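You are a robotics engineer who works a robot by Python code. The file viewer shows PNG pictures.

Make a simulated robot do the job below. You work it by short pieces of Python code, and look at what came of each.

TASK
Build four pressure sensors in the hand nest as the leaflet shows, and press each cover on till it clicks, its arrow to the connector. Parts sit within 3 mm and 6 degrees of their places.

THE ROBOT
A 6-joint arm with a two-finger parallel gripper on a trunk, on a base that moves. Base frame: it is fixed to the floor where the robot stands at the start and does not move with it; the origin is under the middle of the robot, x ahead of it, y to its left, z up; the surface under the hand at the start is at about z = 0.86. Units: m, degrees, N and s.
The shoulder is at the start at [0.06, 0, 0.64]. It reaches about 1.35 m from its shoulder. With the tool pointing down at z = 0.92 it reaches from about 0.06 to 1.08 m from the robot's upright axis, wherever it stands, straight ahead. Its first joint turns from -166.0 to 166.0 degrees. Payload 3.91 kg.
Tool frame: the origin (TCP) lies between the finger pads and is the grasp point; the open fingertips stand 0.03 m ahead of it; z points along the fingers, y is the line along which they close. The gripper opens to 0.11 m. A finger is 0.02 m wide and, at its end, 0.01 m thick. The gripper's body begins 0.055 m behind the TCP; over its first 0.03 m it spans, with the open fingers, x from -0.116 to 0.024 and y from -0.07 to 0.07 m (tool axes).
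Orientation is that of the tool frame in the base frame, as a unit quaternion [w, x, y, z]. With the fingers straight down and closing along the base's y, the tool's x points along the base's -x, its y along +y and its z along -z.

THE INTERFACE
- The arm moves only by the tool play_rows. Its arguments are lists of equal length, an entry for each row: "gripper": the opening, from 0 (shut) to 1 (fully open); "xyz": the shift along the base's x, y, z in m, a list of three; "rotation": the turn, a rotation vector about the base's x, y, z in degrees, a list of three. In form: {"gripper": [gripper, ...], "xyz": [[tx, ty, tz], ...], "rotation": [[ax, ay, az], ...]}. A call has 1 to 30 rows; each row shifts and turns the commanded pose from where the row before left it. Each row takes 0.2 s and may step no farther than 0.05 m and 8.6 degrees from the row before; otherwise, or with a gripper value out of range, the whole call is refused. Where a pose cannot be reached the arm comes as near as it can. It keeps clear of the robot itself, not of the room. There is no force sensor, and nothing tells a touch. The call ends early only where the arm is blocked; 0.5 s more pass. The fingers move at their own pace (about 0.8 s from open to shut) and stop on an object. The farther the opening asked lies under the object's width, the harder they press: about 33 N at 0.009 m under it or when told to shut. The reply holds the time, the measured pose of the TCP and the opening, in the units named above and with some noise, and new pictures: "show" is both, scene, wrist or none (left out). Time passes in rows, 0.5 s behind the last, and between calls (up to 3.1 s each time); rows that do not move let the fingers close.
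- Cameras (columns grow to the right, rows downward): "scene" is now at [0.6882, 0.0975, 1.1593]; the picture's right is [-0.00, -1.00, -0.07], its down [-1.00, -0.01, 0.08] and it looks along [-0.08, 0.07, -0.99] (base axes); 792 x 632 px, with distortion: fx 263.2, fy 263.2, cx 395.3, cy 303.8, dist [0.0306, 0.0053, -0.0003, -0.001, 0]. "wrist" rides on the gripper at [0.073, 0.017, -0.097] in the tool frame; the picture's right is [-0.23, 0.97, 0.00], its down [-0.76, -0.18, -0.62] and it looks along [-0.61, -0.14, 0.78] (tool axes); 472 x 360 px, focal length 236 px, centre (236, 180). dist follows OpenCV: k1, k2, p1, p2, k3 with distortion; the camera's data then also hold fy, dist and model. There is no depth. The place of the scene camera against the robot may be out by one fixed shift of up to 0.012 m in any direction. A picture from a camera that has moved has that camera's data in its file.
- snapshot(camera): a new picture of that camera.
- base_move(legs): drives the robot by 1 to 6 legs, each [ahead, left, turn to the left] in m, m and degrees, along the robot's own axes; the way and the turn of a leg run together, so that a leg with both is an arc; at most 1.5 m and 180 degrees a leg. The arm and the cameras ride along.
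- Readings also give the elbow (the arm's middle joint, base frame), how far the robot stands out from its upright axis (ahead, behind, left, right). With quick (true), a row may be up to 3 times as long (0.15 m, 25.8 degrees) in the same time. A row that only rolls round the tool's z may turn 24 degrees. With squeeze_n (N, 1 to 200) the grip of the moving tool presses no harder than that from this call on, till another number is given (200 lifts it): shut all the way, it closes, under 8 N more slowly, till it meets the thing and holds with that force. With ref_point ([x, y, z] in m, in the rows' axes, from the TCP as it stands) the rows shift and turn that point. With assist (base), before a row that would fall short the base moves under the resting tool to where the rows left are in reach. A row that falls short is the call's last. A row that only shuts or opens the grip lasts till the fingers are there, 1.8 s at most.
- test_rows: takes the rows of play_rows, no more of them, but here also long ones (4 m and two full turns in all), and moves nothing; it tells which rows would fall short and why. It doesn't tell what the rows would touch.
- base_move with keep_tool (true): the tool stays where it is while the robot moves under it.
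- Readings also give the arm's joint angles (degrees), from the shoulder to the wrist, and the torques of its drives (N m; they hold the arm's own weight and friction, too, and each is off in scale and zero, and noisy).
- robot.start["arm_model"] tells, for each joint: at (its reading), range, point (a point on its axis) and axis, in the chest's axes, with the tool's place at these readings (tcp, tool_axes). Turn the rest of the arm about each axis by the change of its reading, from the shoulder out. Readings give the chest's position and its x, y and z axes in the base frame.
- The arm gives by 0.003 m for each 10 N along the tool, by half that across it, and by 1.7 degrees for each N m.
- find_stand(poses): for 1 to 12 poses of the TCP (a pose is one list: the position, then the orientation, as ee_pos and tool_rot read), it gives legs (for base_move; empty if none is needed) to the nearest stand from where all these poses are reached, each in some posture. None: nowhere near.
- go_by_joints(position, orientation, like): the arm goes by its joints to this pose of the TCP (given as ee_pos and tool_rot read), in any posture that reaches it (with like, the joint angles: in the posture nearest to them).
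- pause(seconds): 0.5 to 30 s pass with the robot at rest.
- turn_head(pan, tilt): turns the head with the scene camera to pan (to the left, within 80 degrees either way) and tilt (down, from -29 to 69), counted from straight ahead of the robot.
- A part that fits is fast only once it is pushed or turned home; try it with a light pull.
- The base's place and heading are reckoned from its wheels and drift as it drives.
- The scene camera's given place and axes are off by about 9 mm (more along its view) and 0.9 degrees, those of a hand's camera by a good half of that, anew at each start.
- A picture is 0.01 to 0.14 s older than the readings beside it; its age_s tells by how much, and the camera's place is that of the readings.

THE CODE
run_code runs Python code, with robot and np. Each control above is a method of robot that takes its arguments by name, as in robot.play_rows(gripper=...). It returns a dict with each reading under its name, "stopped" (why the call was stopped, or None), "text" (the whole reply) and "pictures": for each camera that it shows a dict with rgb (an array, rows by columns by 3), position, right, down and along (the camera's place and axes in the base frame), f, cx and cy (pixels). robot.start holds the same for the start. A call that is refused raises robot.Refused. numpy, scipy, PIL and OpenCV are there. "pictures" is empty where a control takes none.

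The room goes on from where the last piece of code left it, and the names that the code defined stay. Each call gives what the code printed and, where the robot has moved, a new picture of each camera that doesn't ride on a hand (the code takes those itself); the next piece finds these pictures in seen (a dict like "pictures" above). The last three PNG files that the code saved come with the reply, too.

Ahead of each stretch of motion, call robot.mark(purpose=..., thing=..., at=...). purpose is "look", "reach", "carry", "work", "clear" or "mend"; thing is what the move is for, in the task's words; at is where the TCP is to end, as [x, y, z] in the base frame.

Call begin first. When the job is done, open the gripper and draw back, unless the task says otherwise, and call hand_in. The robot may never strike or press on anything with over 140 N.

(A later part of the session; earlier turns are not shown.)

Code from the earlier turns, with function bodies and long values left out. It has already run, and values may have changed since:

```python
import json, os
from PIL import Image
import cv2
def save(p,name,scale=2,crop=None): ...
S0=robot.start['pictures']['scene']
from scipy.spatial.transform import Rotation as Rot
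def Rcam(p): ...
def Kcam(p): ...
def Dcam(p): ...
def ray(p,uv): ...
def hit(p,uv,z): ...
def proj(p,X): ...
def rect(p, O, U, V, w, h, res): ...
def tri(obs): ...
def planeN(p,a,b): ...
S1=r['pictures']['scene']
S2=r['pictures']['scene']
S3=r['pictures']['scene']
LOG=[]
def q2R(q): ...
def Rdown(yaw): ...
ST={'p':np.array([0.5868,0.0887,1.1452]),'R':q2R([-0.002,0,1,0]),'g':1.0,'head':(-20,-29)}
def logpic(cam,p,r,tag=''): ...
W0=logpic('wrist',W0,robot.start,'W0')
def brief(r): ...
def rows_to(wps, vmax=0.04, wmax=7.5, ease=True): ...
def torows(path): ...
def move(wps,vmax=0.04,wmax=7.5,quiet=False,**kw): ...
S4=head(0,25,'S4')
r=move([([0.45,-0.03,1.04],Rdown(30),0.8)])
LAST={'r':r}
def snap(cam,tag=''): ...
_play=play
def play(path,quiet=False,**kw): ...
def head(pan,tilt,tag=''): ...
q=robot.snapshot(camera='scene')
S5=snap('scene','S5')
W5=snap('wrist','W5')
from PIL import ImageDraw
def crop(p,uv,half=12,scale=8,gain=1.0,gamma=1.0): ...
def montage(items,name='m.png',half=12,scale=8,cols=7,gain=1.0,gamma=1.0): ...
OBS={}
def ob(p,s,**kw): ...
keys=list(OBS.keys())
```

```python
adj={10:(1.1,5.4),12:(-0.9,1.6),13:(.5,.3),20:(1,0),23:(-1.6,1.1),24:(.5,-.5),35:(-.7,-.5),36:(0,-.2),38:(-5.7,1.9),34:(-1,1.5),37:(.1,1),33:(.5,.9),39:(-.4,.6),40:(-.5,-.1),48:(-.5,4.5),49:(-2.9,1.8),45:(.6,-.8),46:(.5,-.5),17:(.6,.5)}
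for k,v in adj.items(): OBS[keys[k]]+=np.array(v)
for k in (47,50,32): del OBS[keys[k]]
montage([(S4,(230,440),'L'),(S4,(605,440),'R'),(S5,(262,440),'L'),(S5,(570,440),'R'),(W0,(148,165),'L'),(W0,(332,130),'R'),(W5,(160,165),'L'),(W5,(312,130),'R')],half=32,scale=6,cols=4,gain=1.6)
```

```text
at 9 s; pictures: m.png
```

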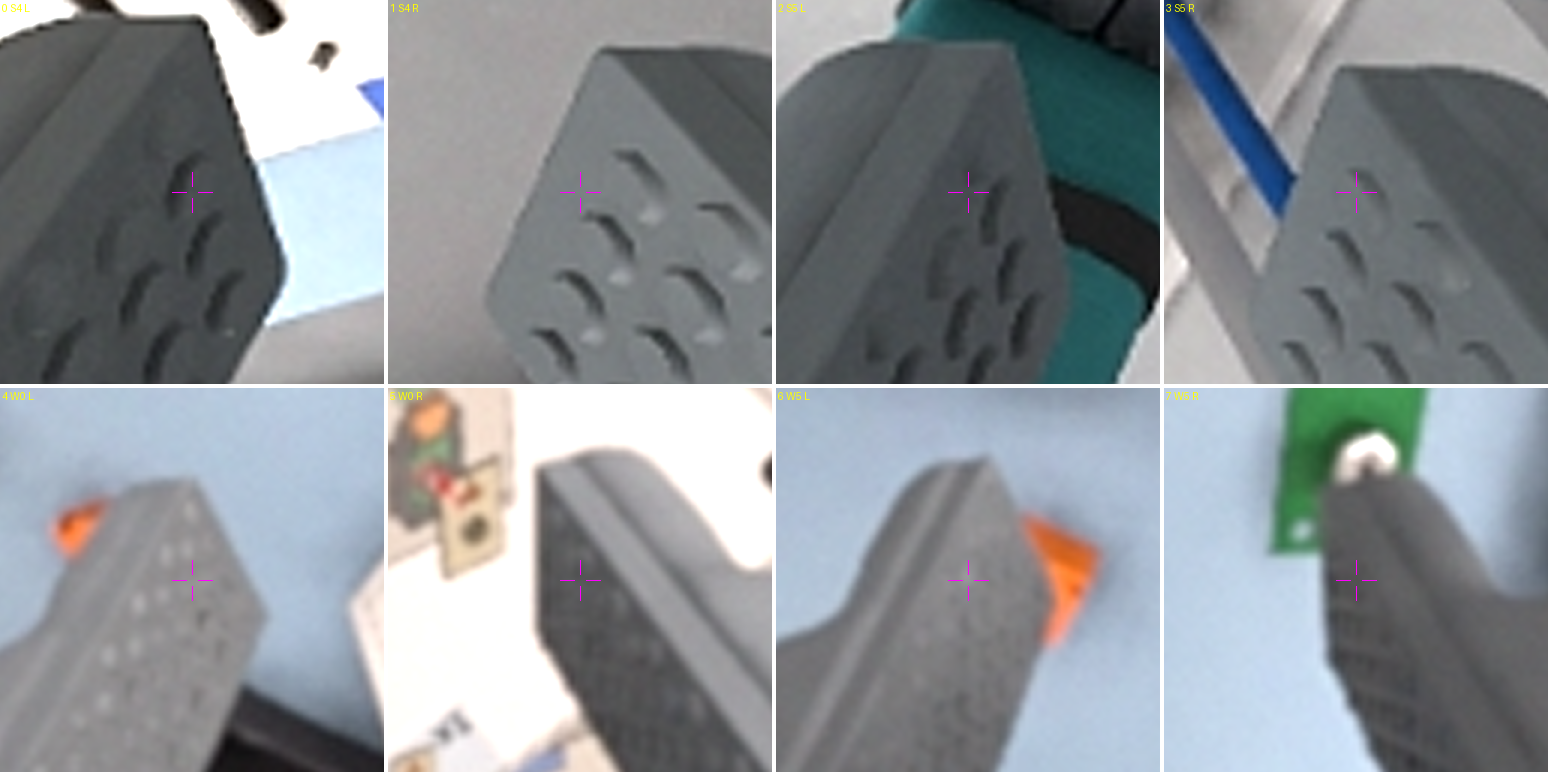

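```python
from scipy.optimize import least_squares
FOBS={ # (pic id, sx, sy): uv   corner at tool (sx*hw, sy*w/2, zt)
 (S4['id'],-1,1):(232.5,410.3),(S4['id'],1,1):(246.3,453.8),(S4['id'],-1,-1):(608.3,415.7),(S4['id'],1,-1):(588.5,457.5),
 (S5['id'],-1,1):(269.3,414.8),(S5['id'],1,1):(279.5,458),(S5['id'],-1,-1):(567,418.8),(S5['id'],1,-1):(551.7,460),
 (W0['id'],1,-1):(148,147.5),(W0['id'],-1,-1):(161,170.7),(W0['id'],1,1):(324.7,111.2),(W0['id'],-1,1):(324.5,139.3),
 (W5['id'],1,-1):(163.7,144.2),(W5['id'],-1,1):(307.2,142.8)}
def orth(M):
    u,s,vt=np.linalg.svd(M); return u@vt
for p in LOG:
    Rt=q2R(p['q']).as_matrix()
    print(p['tag'],p['head'],np.round((np.array(p['position'])-p['ee'])@Rt*1000,2),np.round(Rot.from_matrix(Rt.T@orth(Rcam(p))).as_euler('zyx',degrees=True),2))
def mkcam(p,x,extra=None):
    c=dict(p); R=orth(Rcam(p)); Rt=q2R(p['q']).as_matrix()
    if p['cam']=='scene':
        pos=np.array(p['position'])+R@x[3:6]+x[6:9]+Rt@x[15:18]; R2=R@Rot.from_rotvec(x[0:3]).as_matrix()
        if extra is not None:
            piv=pos-R@np.array([0,-0.0243,0.1151]); E=Rot.from_rotvec(R@np.array([extra[0],extra[1],0])).as_matrix()
            pos=piv+E@(pos-piv); R2=E@R2
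    else:
        pos=np.array(p['position'])+R@x[12:15]; R2=R@Rot.from_rotvec(x[9:12]).as_matrix()
    c['position']=pos; c['right'],c['down'],c['along']=R2.T
    return c
names=sorted({k for i,k in OBS})
X0=np.array([tri([(LOG[i],uv) for (i,k),uv in OBS.items() if k==n])[0] for n in names])
free=[S1['id'],S2['id'],S3['id'],S4['id']]
def res(v,show=False):
    x=v[:18]; fh=v[18:20]; ex=v[20:20+2*len(free)].reshape(-1,2); X=v[20+2*len(free):].reshape(-1,3)
    cams={p['id']:mkcam(p,x,ex[free.index(p['id'])] if p['id'] in free else None) for p in LOG}
    out=[]
    for (i,k),uv in OBS.items():
        e=proj(cams[i],X[names.index(k)])[0]-uv; out+=list(e/0.6)
        if show: print(LOG[i]['tag'],k,np.round(e,1),end='; ')
    for (i,sx,sy),uv in FOBS.items():
        p=LOG[i]; P=p['ee']+q2R(p['q']).apply([sx*fh[0],sy*p['w']/2,fh[1]])
        e=proj(cams[i],P)[0]-np.array(uv); out+=list(e/1.0)
        if show: print(p['tag'],sx,sy,np.round(e,1),end='; ')
    out+=list(x[0:3]/0.012)+list(x[3:6]/0.008)+list(x[6:9]/0.007)+list(x[9:12]/0.008)+list(x[12:15]/0.004)+list(x[15:18]/0.007)+[(fh[0]-0.01)/0.001,(fh[1]-0.03)/0.001]+list(ex.ravel()/0.015)
    return np.array(out)
v0=np.r_[np.zeros(18),0.01,0.03,np.zeros(2*len(free)),X0.ravel()]
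sol=least_squares(res,v0,x_scale=0.001,loss='soft_l1')
v=sol.x; res(v,True); print()
print('cost',sol.cost); print('scene rot',np.degrees(v[:3]),'t',v[3:6]*1e3,'base',v[6:9]*1e3,'tool',v[15:18]*1e3); print('wrist',np.degrees(v[9:12]),v[12:15]*1e3); print(v[18:20],np.degrees(v[20:28]))
for n,X in zip(names,v[28:].reshape(-1,3)): print(n,np.round(X,4))
```

```text
S0 (3.9, 4.4) [-101.44    8.9   -14.51] [-90.01   4.23  -3.85]
S1 (40.1, -28.6) [-162.35   58.5   -62.55] [-90.08 -28.74 -40.06]
S2 (55, 5) [-100.25   96.9   -63.4 ] [-90.1    4.92 -54.94]
S3 (-20, -28.6) [-162.31  -29.    -47.15] [-89.95 -28.75  20.11]
W0 (3.9, 4.4) [ 71.89  18.6  -96.61] [106.54 -37.51  10.19]
S4 (0.0, 25.1) [-59.34   1.   -15.84] [-9.000e+01  2.493e+01  8.000e-02]
S5 (0.0, 25.1) [-58.3    0.47 -15.71] [-8.997e+01  2.501e+01 -3.000e-02]
W5 (0.0, 25.1) [ 73.38  16.96 -97.71] [106.6  -37.37  10.23]
S0 sTR [-0.4 -0. ]; S0 sBR [-0.2 -0.3]; S0 sTL [-0.4  0.1]; S0 sBL [0.1 0.3]; S0 g1 [-0.1  0. ]; S0 g2 [0.  0.1]; S0 cp [-0.1 -0.2]; S0 ca [ 0.3 -0.1]; S0 c7 [ 0. -0.]; S0 c6 [ 0.4 -0.2]; S0 c8 [-0. -0.]; S0 c3 [-0.  0.]; S0 l4a [0.  0.2]; S0 l4b [-0.1 -0.1]; S4 sTR [0.3 0.2]; S4 sBR [-0.1  0.3]; S4 sTL [ 0.5 -0.2]; S4 g1 [0. 0.]; S4 g2 [-0.  -0.6]; S4 cp [-0.   0.2]; S4 ca [-0.3 -0.4]; S4 c7 [0.1 0. ]; S4 c6 [-0.7 -0.1]; S4 l4a [ 0.6 -0.5]; S4 l4b [-0.2 -0. ]; S5 sTR [ 0.1 -0.1]; S5 sBR [0.5 0.3]; S5 g1 [ 0. -0.]; S5 l4a [ 0.1 -0.3]; S5 l4b [-0.1  0.3]; S5 ca [0.1 0. ]; W5 sBR [0.7 0.5]; W5 cp [0.1 0.2]; W5 ca [ 0.8 -0.3]; W5 l4a [ 0.4 -0.1]; W5 l4b [-0.3  0.1]; W0 cp [-1.4  0.1]; W0 ca [-0.6 -0.1]; W0 c7 [0.3 0.1]; W0 c6 [-0.2 -0.4]; S2 sTL [ 0.1 -0.1]; S2 sBL [ 0.2 -0.5]; S2 g2 [-0.3  0.4]; S2 c6 [0.  0.3]; S3 cp [-0.  -0.1]; S3 ca [-0.   0.1]; S3 c8 [0. 0.]; S1 c3 [ 0. -0.]; S4 -1 1 [-0.1  0.7]; S4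 1 1 [-0.2  0.5]; S4 -1 -1 [ 0.  -0.7]; S4 1 -1 [0.9 0.8]; S5 -1 1 [ 0. -0.]; S5 1 1 [ 0.2 -0.8]; S5 -1 -1 [-0.6 -0.8]; S5 1 -1 [-0.3  0.4]; W0 1 -1 [-0.   0.1]; W0 -1 -1 [-0.9 -0.4]; W0 1 1 [-1.4 -0.5]; W0 -1 1 [-1.2 -0.7]; W5 1 -1 [4.  1.3]; W5 -1 1 [1.  0.4]; 
cost 22.34621161815419
scene rot [ 0.4384854  -0.20647381 -0.446694  ] t [ -1.98279083  -5.14451952 -22.33010211] base [-1.77750571  5.20230838 -2.7105455 ] tool [ 0.74288637 -1.36732505  2.83022371]
wrist [ 0.02948823 -0.25827894 -0.1731034 ] [-0.18372873  2.18933241 -4.21922248]
[0.00929608 0.0301596 ] [ 0.03606247  0.02945386 -0.02732432  0.1542338  -0.08179697 -0.00256433
  0.03869138 -0.07269737]
c3 [0.7329 0.1697 1.0975]
c6 [0.6381 0.2232 1.0225]
c7 [0.6983 0.1428 1.0235]
c8 [0.7582 0.0631 1.0243]
ca [ 0.6226 -0.2076  0.8694]
cp [ 0.6511 -0.1925  0.8788]
g1 [0.4573 0.07   0.8728]
g2 [0.4459 0.4655 0.8738]
l4a [0.3692 0.1623 0.8732]
l4b [0.3793 0.1347 0.8731]
sBL [0.2677 0.4158 0.8695]
sBR [0.3835 0.1035 0.8731]
sTL [0.3719 0.4583 0.8664]
sTR [0.49   0.1425 0.8736]
at 9 s; pictures: none, as the robot has not moved
```

```python
CAL=v[:18].copy()
def cam(p): return mkcam(p,CAL)
def big(p,uv,half,scale,name,gain=1.0,gamma=1.0,grid=10):
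    c=Image.fromarray(crop(p,uv,half,scale,gain,gamma)); d=ImageDraw.Draw(c); n=c.size[0]
    for u in range(int(np.ceil((uv[0]-half)/grid))*grid,int(uv[0]+half)+1,grid):
        x=(u-uv[0]+half)*scale; d.line([(x,0),(x,8)],fill=(255,255,0)); d.text((x+2,8),str(u),fill=(255,255,0))
    for u in range(int(np.ceil((uv[1]-half)/grid))*grid,int(uv[1]+half)+1,grid):
        y=(u-uv[1]+half)*scale; d.line([(0,y),(8,y)],fill=(255,255,0)); d.text((10,y-4),str(u),fill=(255,255,0))
    c.save(name); return c
def avg(camn,n=6,tag=''):
    p=snap(camn,tag); acc=p['rgb'].astype(np.float32)
    for _ in range(n-1): acc+=robot.snapshot(camera=camn)['pictures'][camn]['rgb']
    p['rgb']=acc/n; return p
import time; t=time.time()
S5a=avg('scene',6,'S5a'); print(time.time()-t, np.abs(S5a['rgb']-S5['rgb']).mean(), S5a['position'],S5a['along'],S5['position'],S5['along'])
big(S5a,(470,245),100,7,'a.png',gain=2.6,gamma=0.8)
big(S5a,(630,240),135,5,'b.png',gain=2.2,gamma=0.8)
big(S5a,(250,240),110,6,'c.png',gain=1.0,gamma=0.8)
```

```text
5.932379245758057 0.6657693 [5.0060e-01 6.0000e-04 1.0571e+00] [-0.3637 -0.2067 -0.9083] [5.0060e-01 6.0000e-04 1.0571e+00] [-0.3637 -0.2067 -0.9083]
at 9 s; pictures: a.png, b.png, c.png
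```

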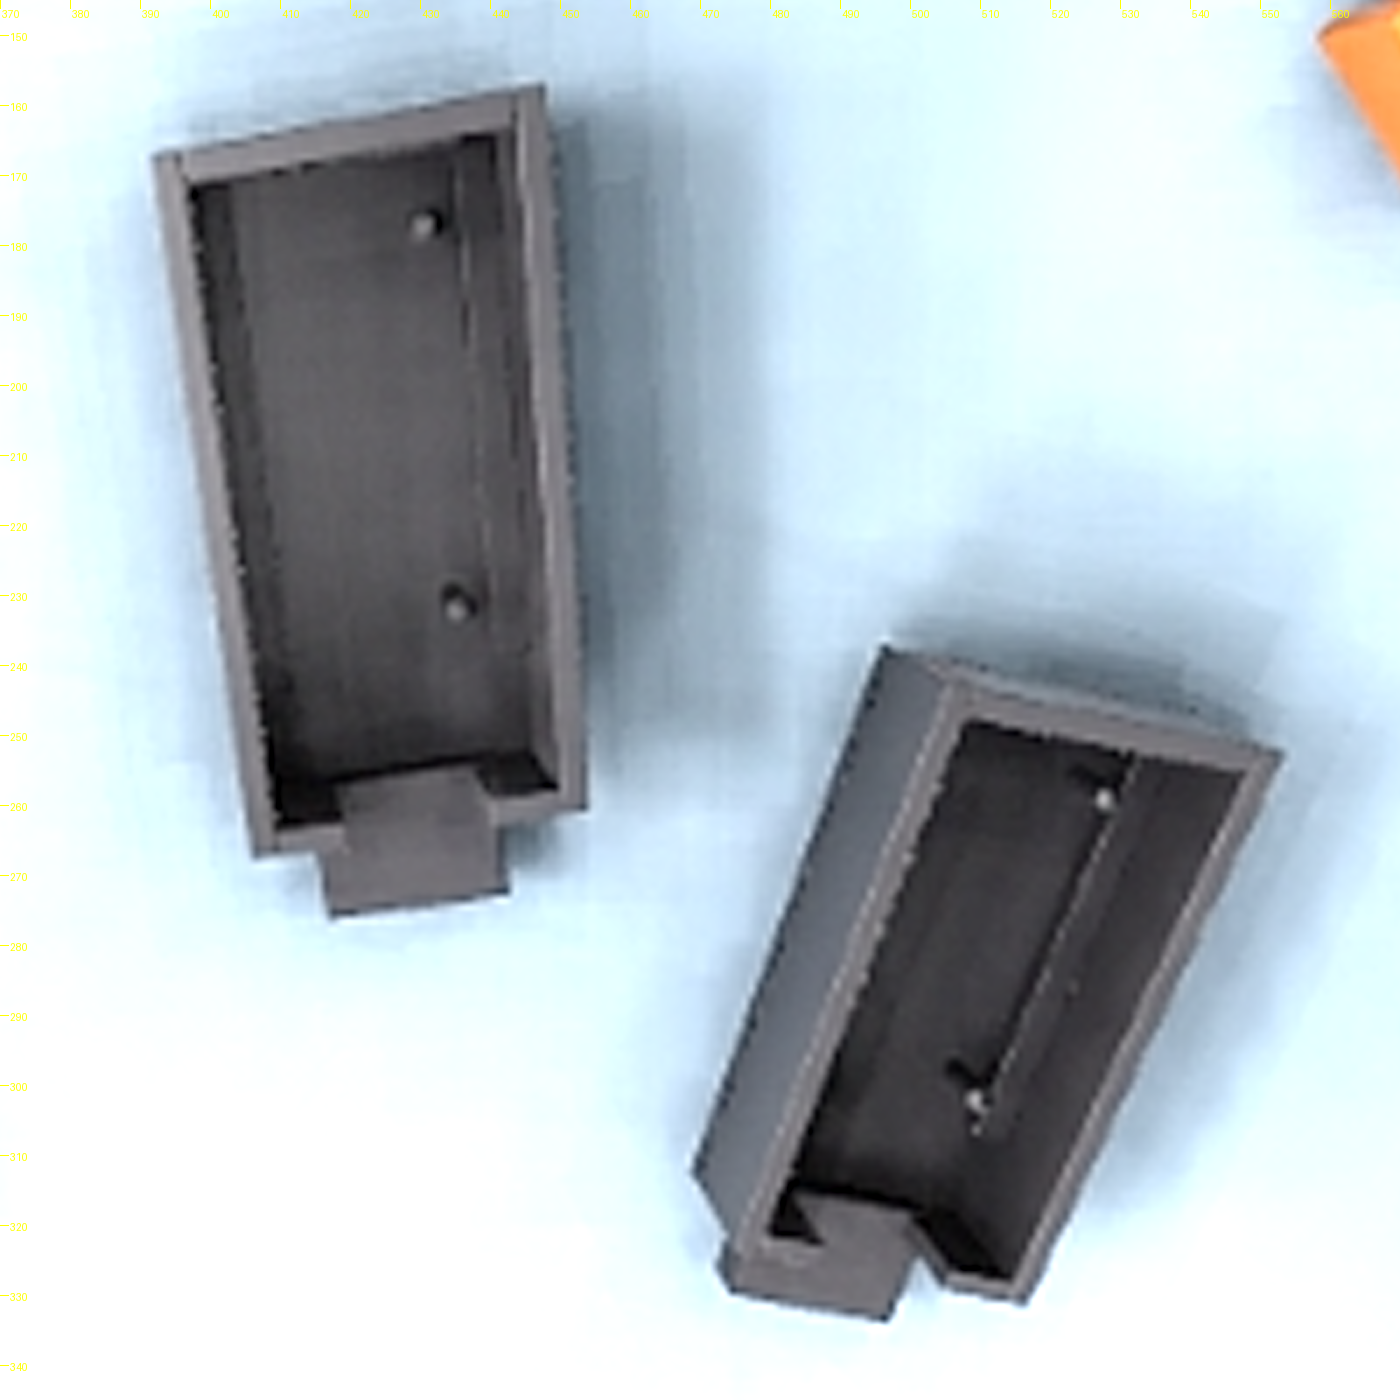

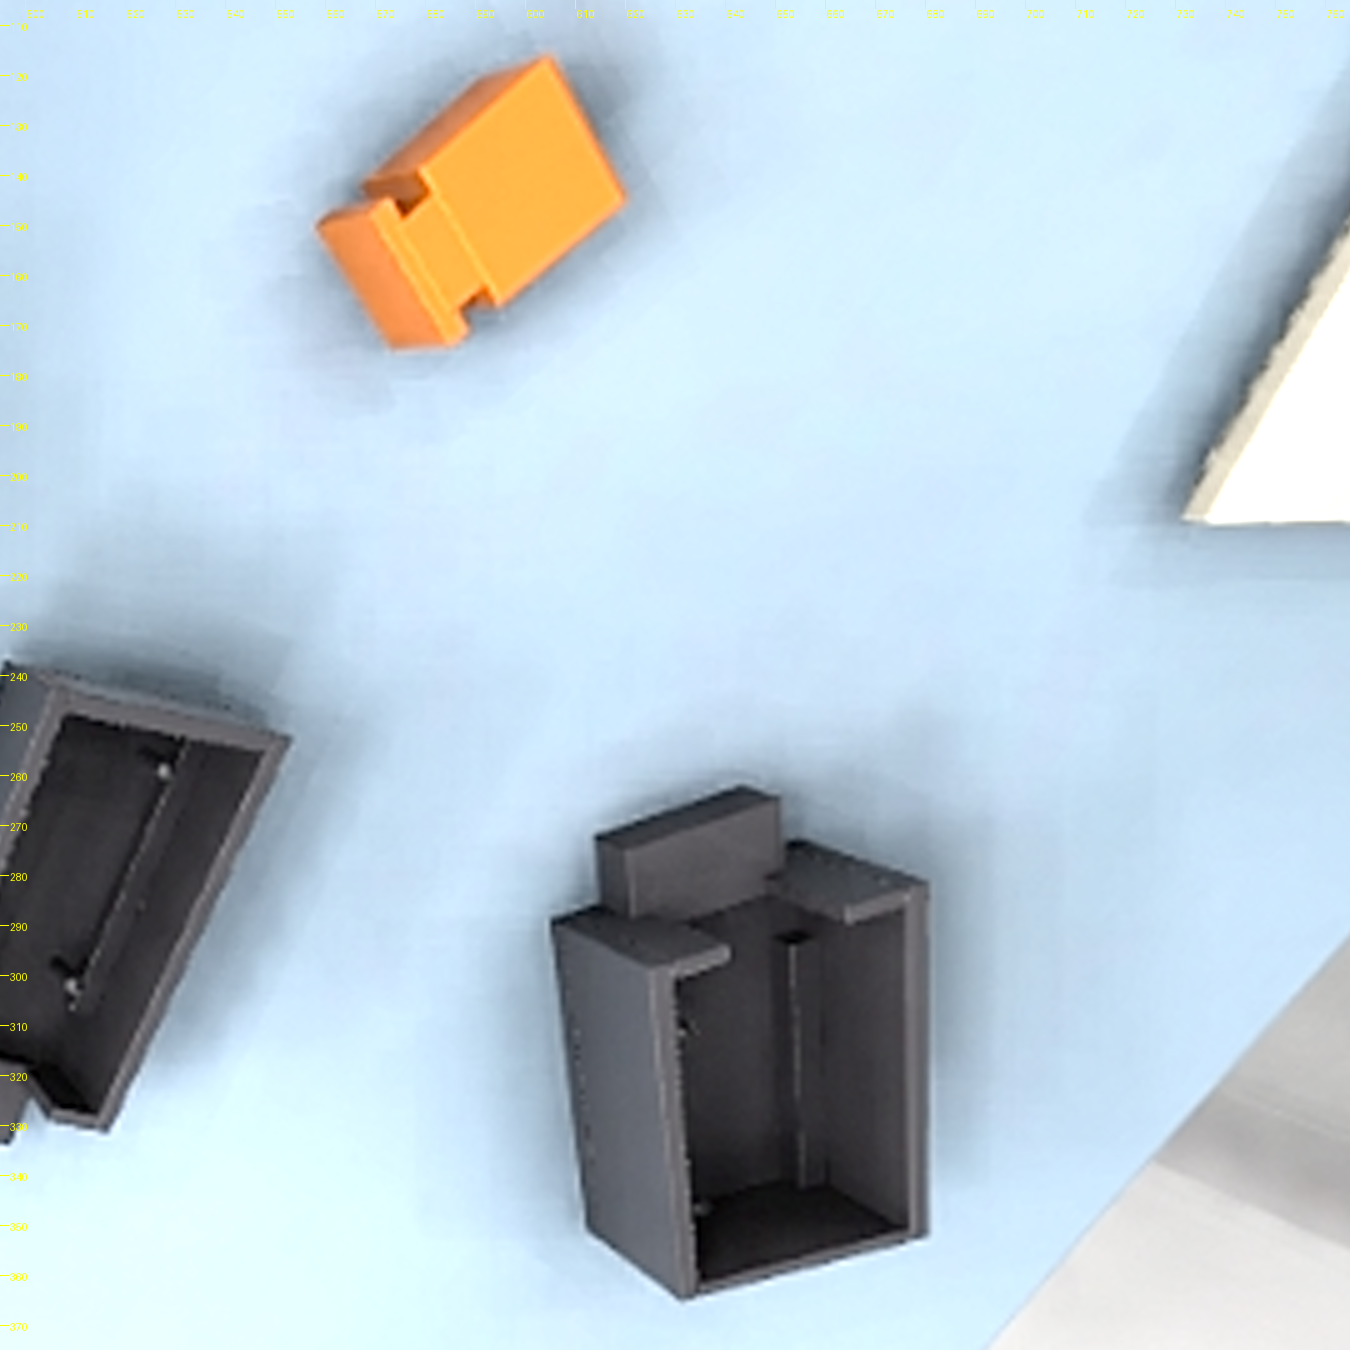

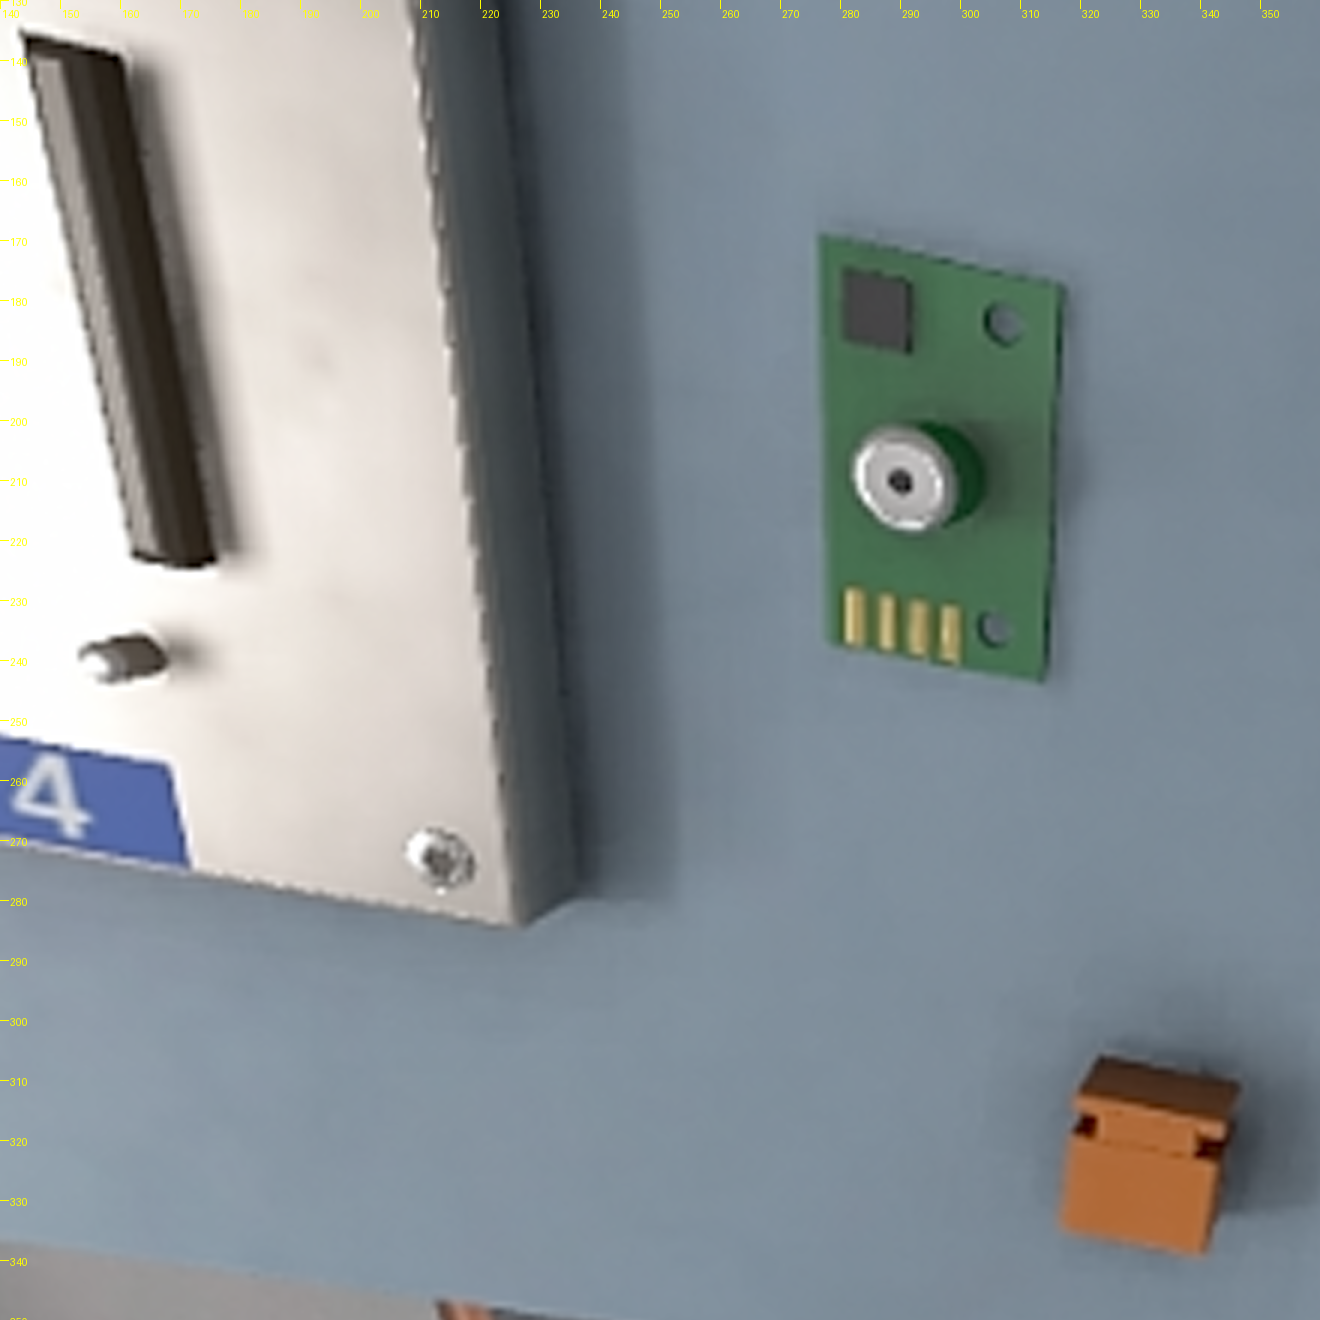

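```python
big(S0,(560,460),90,7,'a.png',gain=2.4,gamma=0.8)
big(W5,(140,100),125,5,'b.png',gain=2.0,gamma=0.8)
big(S4,(570,310),125,5,'c.png',gain=2.4,gamma=0.8)
```

```text
at 9 s; pictures: a.png, b.png, c.png
```

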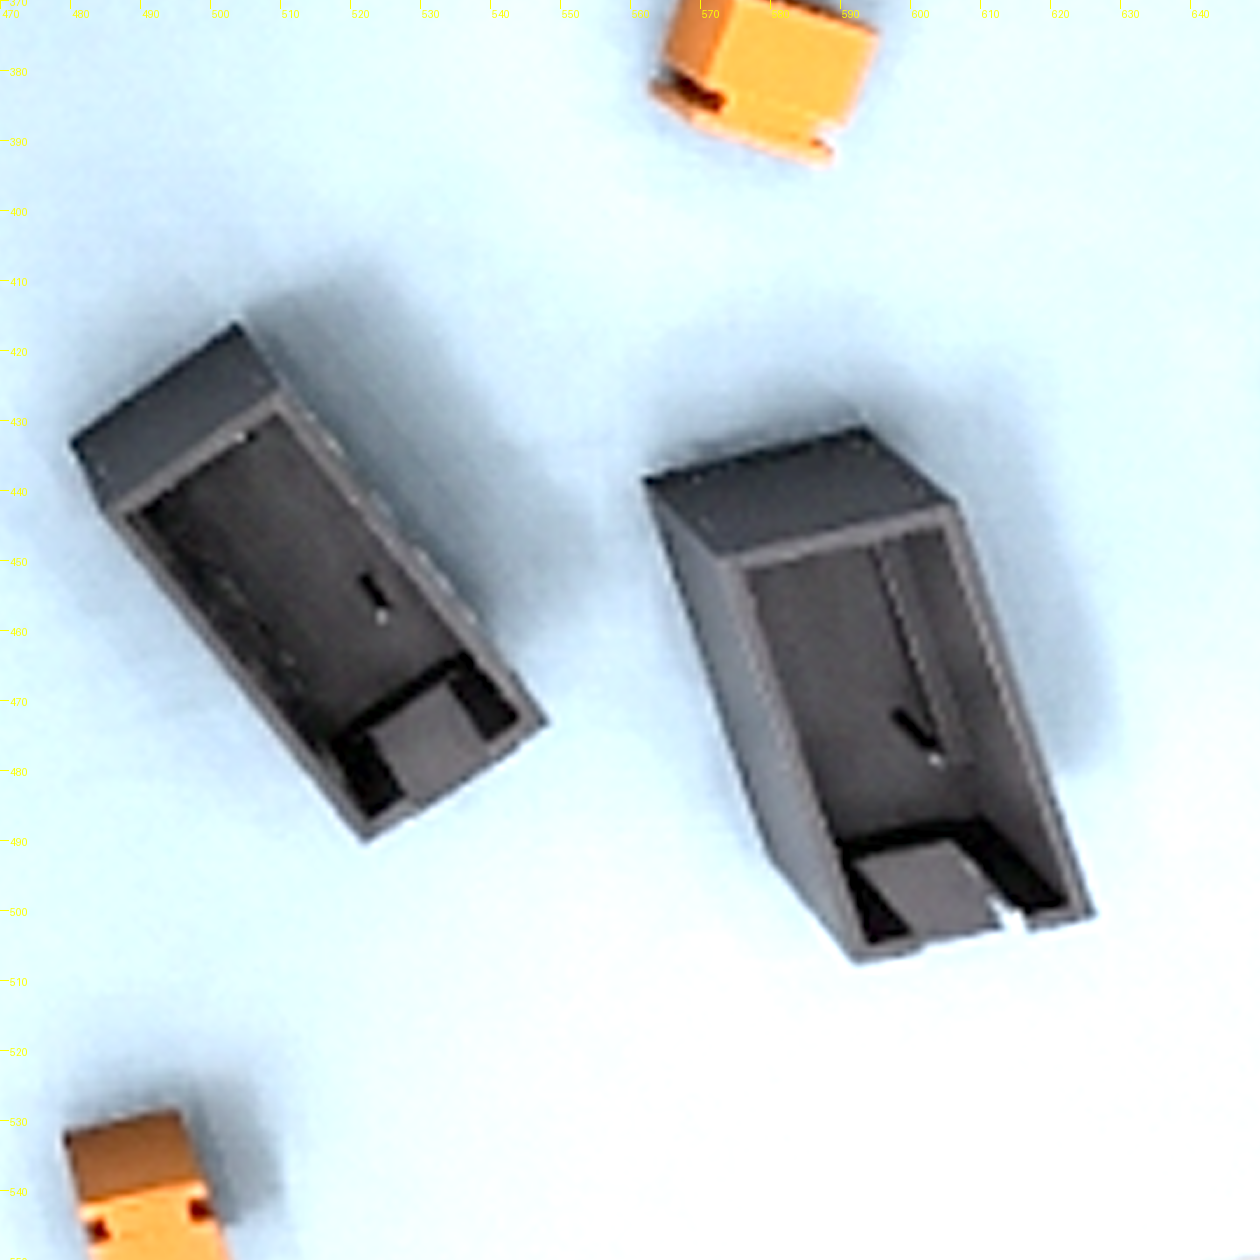

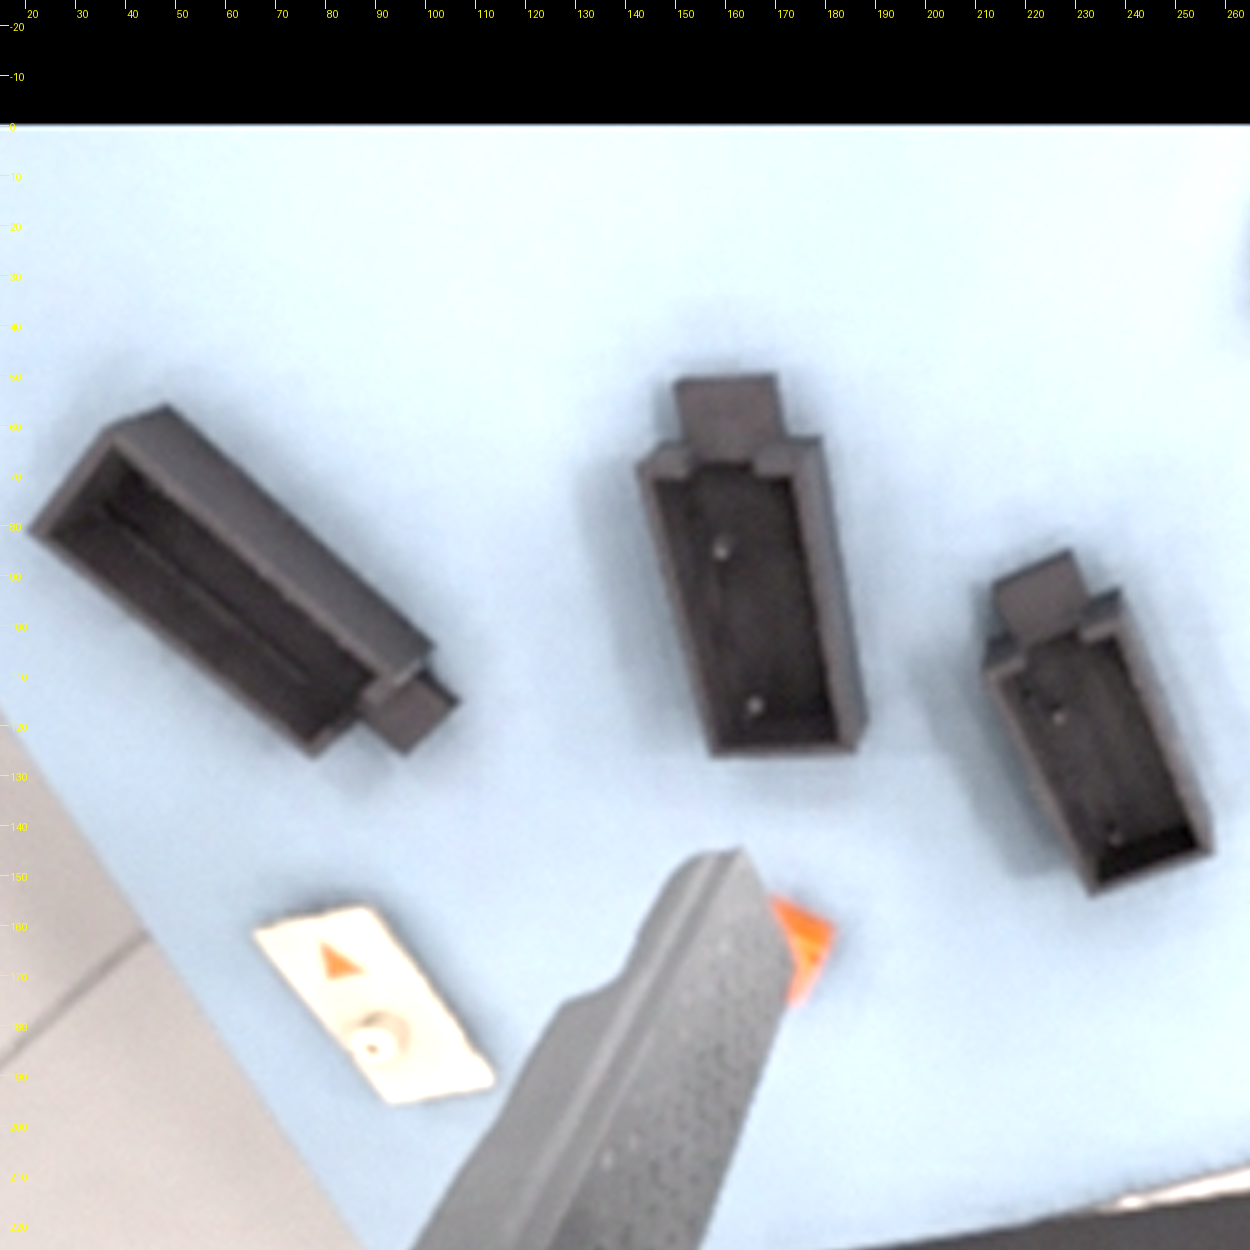

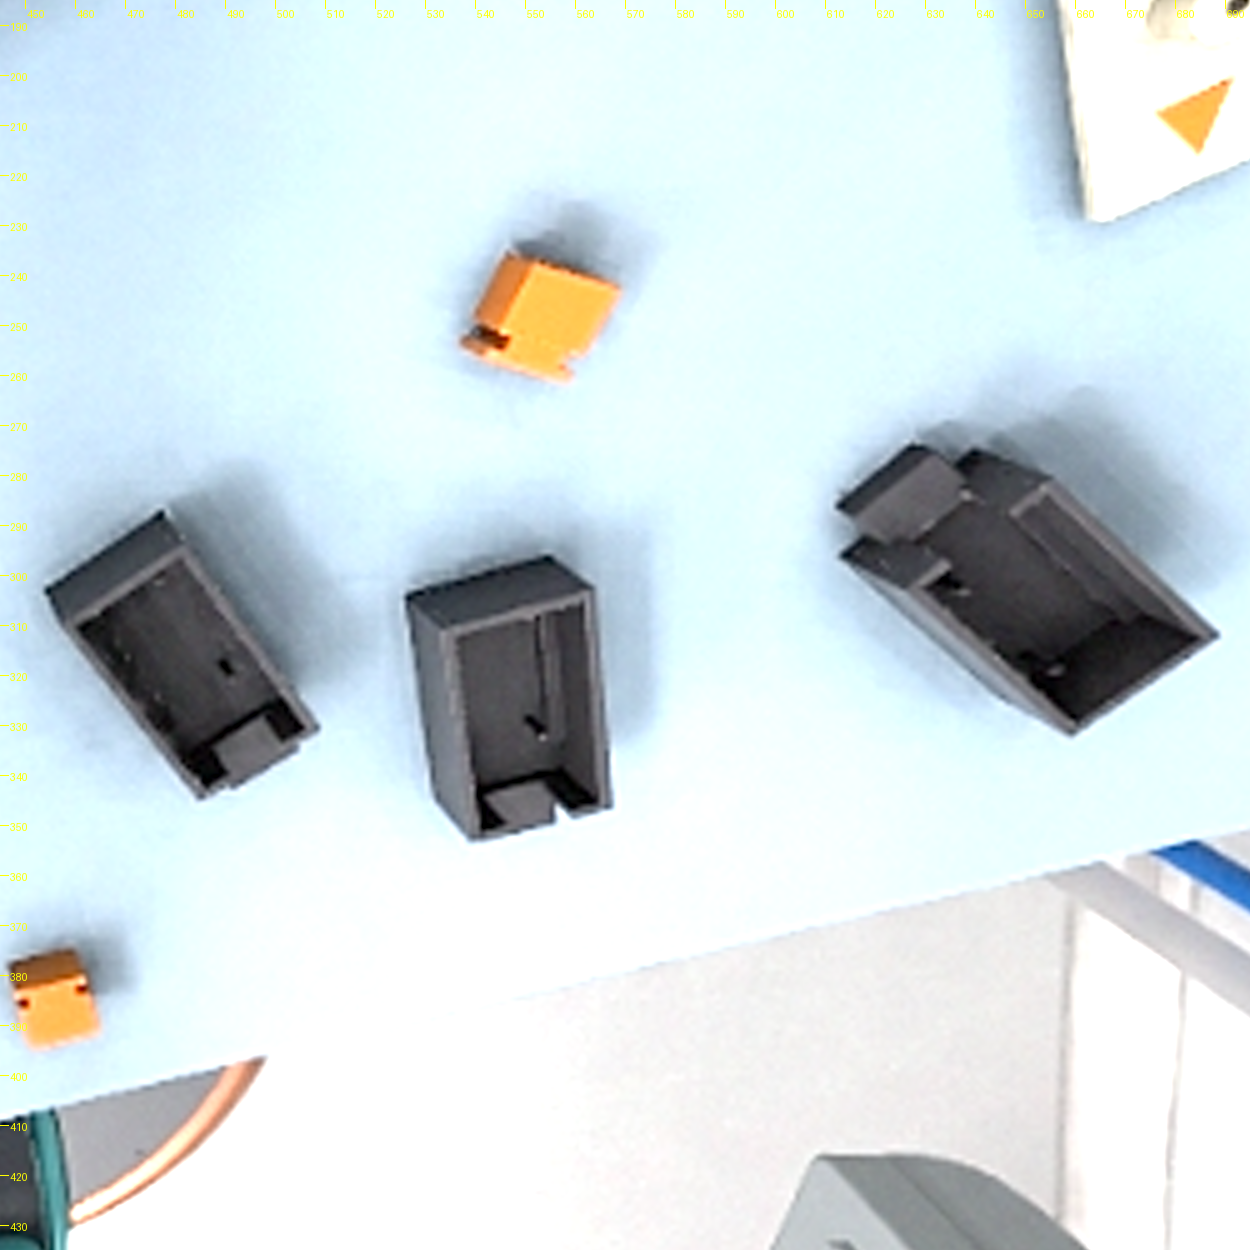

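```python
P={}; PR={}
def par(n,v,s=None):
    P[n]=float(v); PR[n]=(float(v),s)
def par6(n,t,r,st,sr):
    for k in range(3): par(f'{n}.t{k}',t[k],st); par(f'{n}.r{k}',r[k],sr)
def get6(n,Q): return np.array([Q[n+'.t0'],Q[n+'.t1'],Q[n+'.t2']]), cv2.Rodrigues(np.array([Q[n+'.r0'],Q[n+'.r1'],Q[n+'.r2']]))[0]
def n6(n): return [f'{n}.{a}{k}' for a in 'tr' for k in range(3)]
MOUNT={}; STOP={}
def mount_of(p):
    key='mW' if p['cam']=='wrist' else 'mS_%d_%d'%(round(p['head'][0]),round(p['head'][1]))
    if key not in MOUNT:
        c=cam(p); Rt=q2R(p['q']).as_matrix()
        MOUNT[key]=(Rt.T@(c['position']-p['ee']), Rt.T@Rcam(c)); par6(key,[0]*3,[0]*3,0.004,0.01)
    return key
def stop_of(p):
    for k,(e,q) in STOP.items():
        if np.abs(e-p['ee']).max()<0.00045 and np.abs(q-p['q']).max()<0.0011: return k
    k='st%d'%len(STOP); STOP[k]=(p['ee'].copy(),p['q'].copy()); par6(k,[0]*3,[0]*3,0.0007,0.002); return k
def reg(p):
    if 'mk' not in p: p['mk']=mount_of(p); p['sk']=stop_of(p); p['Rt']=q2R(STOP[p['sk']][1]).as_matrix(); p['et']=STOP[p['sk']][0]
    return p
def toolpose(p,Q=None):
    Q=Q or P; reg(p); t,R=get6(p['sk'],Q); return p['et']+t, R@p['Rt']
def camera(p,Q=None):
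    Q=Q or P; e,Rt=toolpose(p,Q); t,R=get6(p['mk'],Q); m=MOUNT[p['mk']]
    Rc=Rt@m[1]@R; c={k:p[k] for k in ('f','cx','cy','fy','dist','rgb','tag') if k in p}
    c['position']=e+Rt@(m[0]+t); c['right'],c['down'],c['along']=Rc.T; return c
OBJ={}
FLIP=np.diag([-1.,1,-1])
def obj(n,x,y,yaw,z='zt',parent='world',s=0.02,sy=0.5,tilt=None):
    OBJ[n]=dict(z=z,parent=parent,tilt=tilt is not None); par(n+'.x',x,s); par(n+'.y',y,s); par(n+'.a',np.radians(yaw),sy)
    if not isinstance(z,str): OBJ[n]['z']=None; par(n+'.z',z[0],z[1])
    if tilt is not None: par(n+'.rx',0,tilt); par(n+'.ry',0,tilt)
def objnames(n): return [k for k in P if k.startswith(n+'.')]
def objpose(n,Q=None,p=None):
    Q=Q or P
    if n=='world': return np.zeros(3),np.eye(3)
    if n=='tool':   # upright frame at the TCP: X toward the head, Y left, Z up the fingers
        e,R=toolpose(p,Q); return e,R@FLIP
    o=OBJ[n]; a=Q[n+'.a']; c,s=np.cos(a),np.sin(a); R=np.array([[c,-s,0],[s,c,0],[0,0,1.]])
    if o['tilt']: R=R@cv2.Rodrigues(np.array([Q[n+'.rx'],Q[n+'.ry'],0.]))[0]
    t=np.array([Q[n+'.x'],Q[n+'.y'],Q[n+'.z'] if o['z'] is None else ev(o['z'],Q)])
    t0,R0=objpose(o['parent'],Q,p); return t0+R0@t,R0@R
_cc={}
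def ev(expr,Q=None,**kw):
    if expr not in _cc: _cc[expr]=compile(expr,'e','eval')
    return eval(_cc[expr],{'np':np,**kw},Q or P)
PTS=[]  # (pic,obj,expr,uv,sigma)
def pt(p,o,*pairs,s=0.5,scale=1):
    reg(p)
    for e,uv in zip(pairs[::2],pairs[1::2]): PTS.append((p,o,e,np.array(uv,float)/scale,s))
def groups(pts):
    G={}
    for p,o,e,uv,s in pts: G.setdefault((p['id'],o),[]).append((e,uv,s))
    return [(LOG[i],o,'['+','.join('('+e+')' for e,_,_ in L)+']',np.array([u for _,u,_ in L]),np.array([s for _,_,s in L])) for (i,o),L in G.items()]
def solve(free,pts=(),edges=(),show=False,loss='soft_l1'):
    G=groups(pts); free=list(dict.fromkeys(free)); Q=dict(P)
    pri=[(i,)+PR[n] for i,n in enumerate(free) if PR[n][1]]
    pi=np.array([a[0] for a in pri],int); pm=np.array([a[1] for a in pri]); ps=np.array([a[2] for a in pri])
    def f(x,det=False):
        Q.update(zip(free,x)); C={}; out=[]
        for p,o,ex,uv,s in G:
            if p['id'] not in C: C[p['id']]=camera(p,Q)
            t,R=objpose(o,Q,p); e=proj(C[p['id']],np.array(ev(ex,Q,w=p['w']))@R.T+t)-uv
            if det: print(p['tag'],o,np.round(e,1).tolist())
            out.append((e/s[:,None]).ravel())
        for p,o,ex,idx,a,m,nrm,s in edges:
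            if p['id'] not in C: C[p['id']]=camera(p,Q)
            t,R=objpose(o,Q,p); E=np.array(ev(ex,Q,w=p['w']),float); X=E[idx,0]*(1-a[:,None])+E[idx,1]*a[:,None]
            e=((proj(C[p['id']],X@R.T+t)-m)*nrm).sum(1)
            if det: print(p['tag'],o,'edges',len(e),'rms %.2f'%np.sqrt((e**2).mean()),'med %.2f'%np.median(np.abs(e)))
            out.append(e/s)
        r=np.nan_to_num(np.concatenate(out)) if out else np.zeros(0)
        if loss=='soft_l1': r=np.sign(r)*np.sqrt(2*(np.sqrt(1+r*r)-1)+1e-18)
        return np.r_[r,(x[pi]-pm)/ps]
    x=np.array([P[n] for n in free])
    lam=1e-3; r=f(x); 
    for it in range(40):
        J=np.stack([(f(x+1e-6*np.eye(len(x))[i])-r)/1e-6 for i in range(len(x))],1); H=J.T@J; g=J.T@r
        while True:
            dx=-np.linalg.solve(H+lam*np.diag(np.diag(H))+1e-9*np.eye(len(x)),g); r2=f(x+dx)
            if r2@r2<=r@r or lam>1e6: break
            lam*=5
        gain=r@r-r2@r2; x=x+dx; r=r2; lam=max(lam/10,1e-9)
        if gain<1e-3: break
    P.update(zip(free,map(float,x)))
    if show: f(x,True)
    global SIG; SIG=dict(zip(free,np.sqrt(np.diag(np.linalg.inv(H+1e-9*np.eye(len(x)))))))
    return r@r,len(r)
def showp(ns):
    print('; '.join(f"{n}={P[n]*(57.2958 if (n.endswith('.a') or '.r' in n) else 1000):.2f}"+(f"±{SIG[n]*(57.2958 if (n.endswith('.a') or '.r' in n) else 1000):.2f}" if n in SIG else '') for n in ns))
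par('zt',0.86,0.02)
for n,val in dict(hL=.066,hW=.034,hH=.026,tL=.012,tW=.02,tH=.008,p1=.02,p2=-.018,py=-.008,pH=.014).items(): par(n,val,0.02)
par('fw',0.0095,0.001); par('fz',0.03,0.0005)
obj('hA',0.48,-0.015,32); obj('hB',0.48,-0.09,17); obj('hC',0.51,-0.19,-123)
BLt,BRt,FLt,FRt='hL/2,hW/2,hH','hL/2,-hW/2,hH','-hL/2,hW/2,hH','-hL/2,-hW/2,hH'
BLb,BRb,FLb,FRb='hL/2,hW/2,0','hL/2,-hW/2,0','-hL/2,hW/2,0','-hL/2,-hW/2,0'
TLt,TRt,TLb,TRb='-hL/2-tL,tW/2,tH','-hL/2-tL,-tW/2,tH','-hL/2-tL,tW/2,0','-hL/2-tL,-tW/2,0'
PN1,PN2='p1,py,pH','p2,py,pH'
reg(S5); reg(W5)
pt(S5,'hA',BLt,(391.7,167.2),BRt,(447.8,156.9),FLt,(406,267.5),FRt,(454,260.4),TLt,(417.1,276.1),TRt,(442.9,272.5),PN1,(430.6,177),PN2,(435.1,231.6))
pt(S5,'hB',BLt,(504,241.5),BRt,(553.3,252.4),FLt,(476.5,324),FRt,(516.3,331.2),BLb,(496,237),FLb,(468.6,312.5),TLt,(474.5,329.3),TRt,(496.7,333.9),PN1,(527.7,258.8),PN2,(509.4,302.3))
pt(S5,'hC',FRt,(624.5,298),FLt,(680.7,281.3),BRt,(632,365),BLt,(680.6,352),FRb,(605,289),BRb,(612.5,351),FLb,(655,273),TRt,(620,275),TLt,(650.7,264),TRb,(614,271.7),TLb,(643.5,262))
pt(S0,'hA',BLb,(479.9,432.9),BRb,(503.9,415.6),FLt,(522.1,490.1),FRt,(548.4,473),PN2,(524.4,457.8))
pt(S0,'hB',BLb,(561.6,438.3),BRb,(593.5,430.6),BRt,(606.7,441.3),FLt,(592.1,507.8),FRt,(626.6,500.6),PN2,(603.5,478.4))
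pt(S4,'hA',BLb,(454,303),BRb,(477.6,286.9),FLt,(485,344.9),FRt,(508.9,330.3))
pt(S4,'hB',BLb,(526,303.8),BRb,(554.7,295.6),BRt,(563.7,302.2),FLt,(538.8,353.2),FRt,(567.5,346))
pt(S4,'hC',BRt,(659.6,332),BLt,(689,311.7),FLt,(654.8,280.2),FRb,(612.6,295.7),TRb,(612,285.8),TLb,(628,273.4))
pt(W5,'hA',BRt,(233,154),BLt,(258,145.2),TLt,(229.3,84.4),TRt,(212.7,91.3),FLb,(239.2,92.5),PN2,(227,118.2),s=0.7)
pt(W5,'hB',BRt,(157,126.3),BLt,(186,125.6),TLt,(170.3,49.6),TRt,(149.6,50.8),FRt,(142.2,68.3),FLb,(179.5,62.2),PN2,(159.2,85),PN1,(166,116),s=0.7)
pt(W5,'hC',BLt,(20.5,81.2),BRb,(48.3,55.4),FLt,(77.7,126.6),TLt,(96.2,126.2),FRb,(102.2,104.3),s=0.7)
FP=[]
for (i,k),uv in OBS.items():
    if LOG[i]['tag'] in('S0','S4','S5','W0','W5') and sum(1 for (j,kk) in OBS if kk==k and LOG[j]['tag'] in('S0','S4','S5','W0','W5'))>1:
        if k+'_x' not in P:
            X=v[28:].reshape(-1,3)[names.index(k)]
            for a,b in zip('xyz',X): par(f'{k}_{a}',b); FP.append(f'{k}_{a}')
        pt(LOG[i],'world',f'{k}_x,{k}_y,{k}_z',uv,s=0.5 if LOG[i]['cam']=='scene' else 0.7)
for (i,sx,sy),uv in FOBS.items(): pt(LOG[i],'tool',f'{-sx}*fw,{sy}*w/2,-fz',uv,s=0.7)
HS=['hL','hW','hH','tL','tW','tH','p1','p2','py','pH']
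ALL=lambda: [n for n in P]
t=time.time(); print(solve(ALL(),PTS,show=True),time.time()-t)
showp(['zt','fw','fz']+HS); 
for o in ('hA','hB','hC'): showp(objnames(o))
for k in list(MOUNT)+list(STOP): showp(n6(k))
showp(FP)
```

```text
S5 hA [[0.1, -0.1], [-0.0, 0.1], [0.1, -0.2], [0.1, -0.2], [-0.3, -0.0], [-0.3, -0.1], [-0.3, 0.0], [0.1, 0.3]]
S5 hB [[1.4, 0.9], [-0.1, -0.2], [-1.7, -0.8], [0.3, 0.0], [-0.1, 0.3], [0.3, -0.2], [-0.4, 0.3], [-0.0, -0.0], [0.0, 0.0], [0.0, -0.5]]
S5 hC [[0.4, 0.4], [-0.3, -0.4], [-0.6, 0.0], [0.2, 0.1], [0.5, -0.1], [0.6, 0.2], [-0.2, -0.4], [0.0, -0.6], [-0.1, 0.0], [-0.0, 0.3], [0.0, -0.1]]
S0 hA [[0.1, -0.1], [0.1, 0.3], [-0.1, 0.1], [0.1, -0.2], [0.6, 0.2]]
S0 hB [[0.1, -0.1], [-0.2, 0.1], [-0.4, 0.0], [-0.2, -0.5], [-0.0, -0.0], [-0.0, -0.3]]
S4 hA [[-0.0, -0.1], [-0.2, 0.1], [0.1, 0.1], [0.5, 0.3]]
S4 hB [[-0.1, -0.1], [0.0, 0.2], [0.2, 0.2], [0.2, 0.1], [-0.0, 0.4]]
S4 hC [[-0.5, 0.1], [0.0, 0.0], [0.3, -0.2], [0.1, 0.3], [-0.2, 0.2], [-0.4, -0.3]]
W5 hA [[-0.1, 0.3], [0.4, 0.3], [-0.2, 1.1], [0.0, 1.1], [-0.1, -0.9], [-0.2, 0.2]]
W5 hB [[0.2, 0.1], [0.3, 0.0], [-1.1, 0.4], [-0.1, -0.1], [-0.4, -0.9], [0.0, -0.6], [-0.1, 0.1], [0.1, -0.0]]
W5 hC [[-0.5, -0.4], [0.3, -0.4], [0.1, 0.2], [-0.2, -0.1], [0.4, -0.7]]
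S0 world [[-0.4, 0.1], [0.0, -0.2], [-0.2, 0.1], [-0.0, 0.1], [-0.0, 0.0], [-0.0, 0.1], [0.6, 0.4], [-0.4, -0.1], [0.4, -0.0], [0.2, 0.2], [0.1, -0.1]]
S4 world [[0.2, 0.1], [-0.1, 0.2], [0.2, -0.2], [0.0, -0.2], [0.0, -0.0], [-0.1, 0.0], [-0.3, -0.2], [0.4, 0.1], [-0.2, 0.1], [0.5, -0.6], [-0.2, -0.2]]
S5 world [[0.1, -0.0], [0.1, 0.1], [-0.0, 0.0], [-0.1, -0.3], [-0.2, 0.2], [-0.1, -0.2]]
W5 world [[0.4, 0.3], [-0.5, 0.1], [-0.2, -1.1], [0.4, -0.5], [-0.6, -0.1]]
W0 world [[0.0, 0.8], [0.6, 0.4], [0.4, 0.5], [0.2, 0.1]]
S4 tool [[-0.4, 2.1], [-0.3, 2.1], [-1.5, 1.7], [-0.8, 3.5]]
S5 tool [[0.1, -2.5], [0.6, -2.4], [1.0, -2.6], [0.9, -0.3]]
W0 tool [[0.9, 0.3], [0.2, 0.1], [-0.4, -0.3], [-0.3, -0.1]]
W5 tool [[1.0, 0.3], [-0.7, -0.1]]
(np.float64(122.39617390945438), 302) 8.20107626914978
zt=863.33±1.29; fw=9.45±0.14; fz=30.01±0.49; hL=65.43±0.32; hW=34.95±0.21; hH=19.85±0.24; tL=12.49±0.20; tW=20.47±0.26; tH=6.12±0.32; p1=23.53±0.27; p2=-12.26±0.30; py=-6.73±0.23; pH=11.45±0.52
hA.x=502.04±0.81; hA.y=-12.47±0.67; hA.a=39.09±0.23
hB.x=490.55±0.87; hB.y=-97.00±0.87; hB.a=18.70±0.25
hC.x=521.70±0.98; hC.y=-209.47±1.31; hC.a=-126.69±0.26
mS_0_25.t0=0.70±0.28; mS_0_25.t1=-0.19±0.31; mS_0_25.t2=-0.15±0.55; mS_0_25.r0=-0.01±0.18; mS_0_25.r1=-0.23±0.13; mS_0_25.r2=-0.03±0.13
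mW.t0=-1.27±0.61; mW.t1=0.77±0.54; mW.t2=0.77±0.75; mW.r0=-0.01±0.24; mW.r1=0.16±0.15; mW.r2=-0.03±0.14
mS_4_4.t0=-1.07±0.62; mS_4_4.t1=-1.57±0.63; mS_4_4.t2=-0.08±0.73; mS_4_4.r0=-0.12±0.19; mS_4_4.r1=-0.31±0.13; mS_4_4.r2=0.11±0.16
st0.t0=0.87±0.61; st0.t1=0.31±0.59; st0.t2=0.37±0.59; st0.r0=0.05±0.09; st0.r1=-0.03±0.10; st0.r2=-0.00±0.09
st1.t0=-0.90±0.61; st1.t1=-0.26±0.60; st1.t2=-0.36±0.59; st1.r0=-0.01±0.09; st1.r1=0.05±0.10; st1.r2=-0.03±0.09
sTR_x=490.23±0.98; sTR_y=142.47±0.89; sTR_z=875.65±1.39; sBR_x=384.57±1.19; sBR_y=103.85±0.85; sBR_z=875.68±1.41; sTL_x=370.00±11.71; sTL_y=460.94±13.92; sTL_z=866.95±11.62; g1_x=457.55±1.03; g1_y=70.38±0.72; g1_z=874.62±1.53; g2_x=436.14±8.22; g2_y=480.87±13.16; g2_z=863.85±10.50; cp_x=649.90±1.05; cp_y=-188.92±1.66; cp_z=880.95±1.72; ca_x=621.18±1.05; ca_y=-204.63±1.46; ca_z=870.99±1.46; c7_x=698.21±0.89; c7_y=142.30±0.94; c7_z=1021.99±1.78; c6_x=637.53±0.85; c6_y=223.46±1.11; c6_z=1021.48±1.31; l4a_x=370.04±1.31; l4a_y=162.38±1.05; l4a_z=875.50±1.42; l4b_x=380.36±1.23; l4b_y=134.75±0.94; l4b_z=875.70±1.40
at 9 s; pictures: none, as the robot has not moved
```

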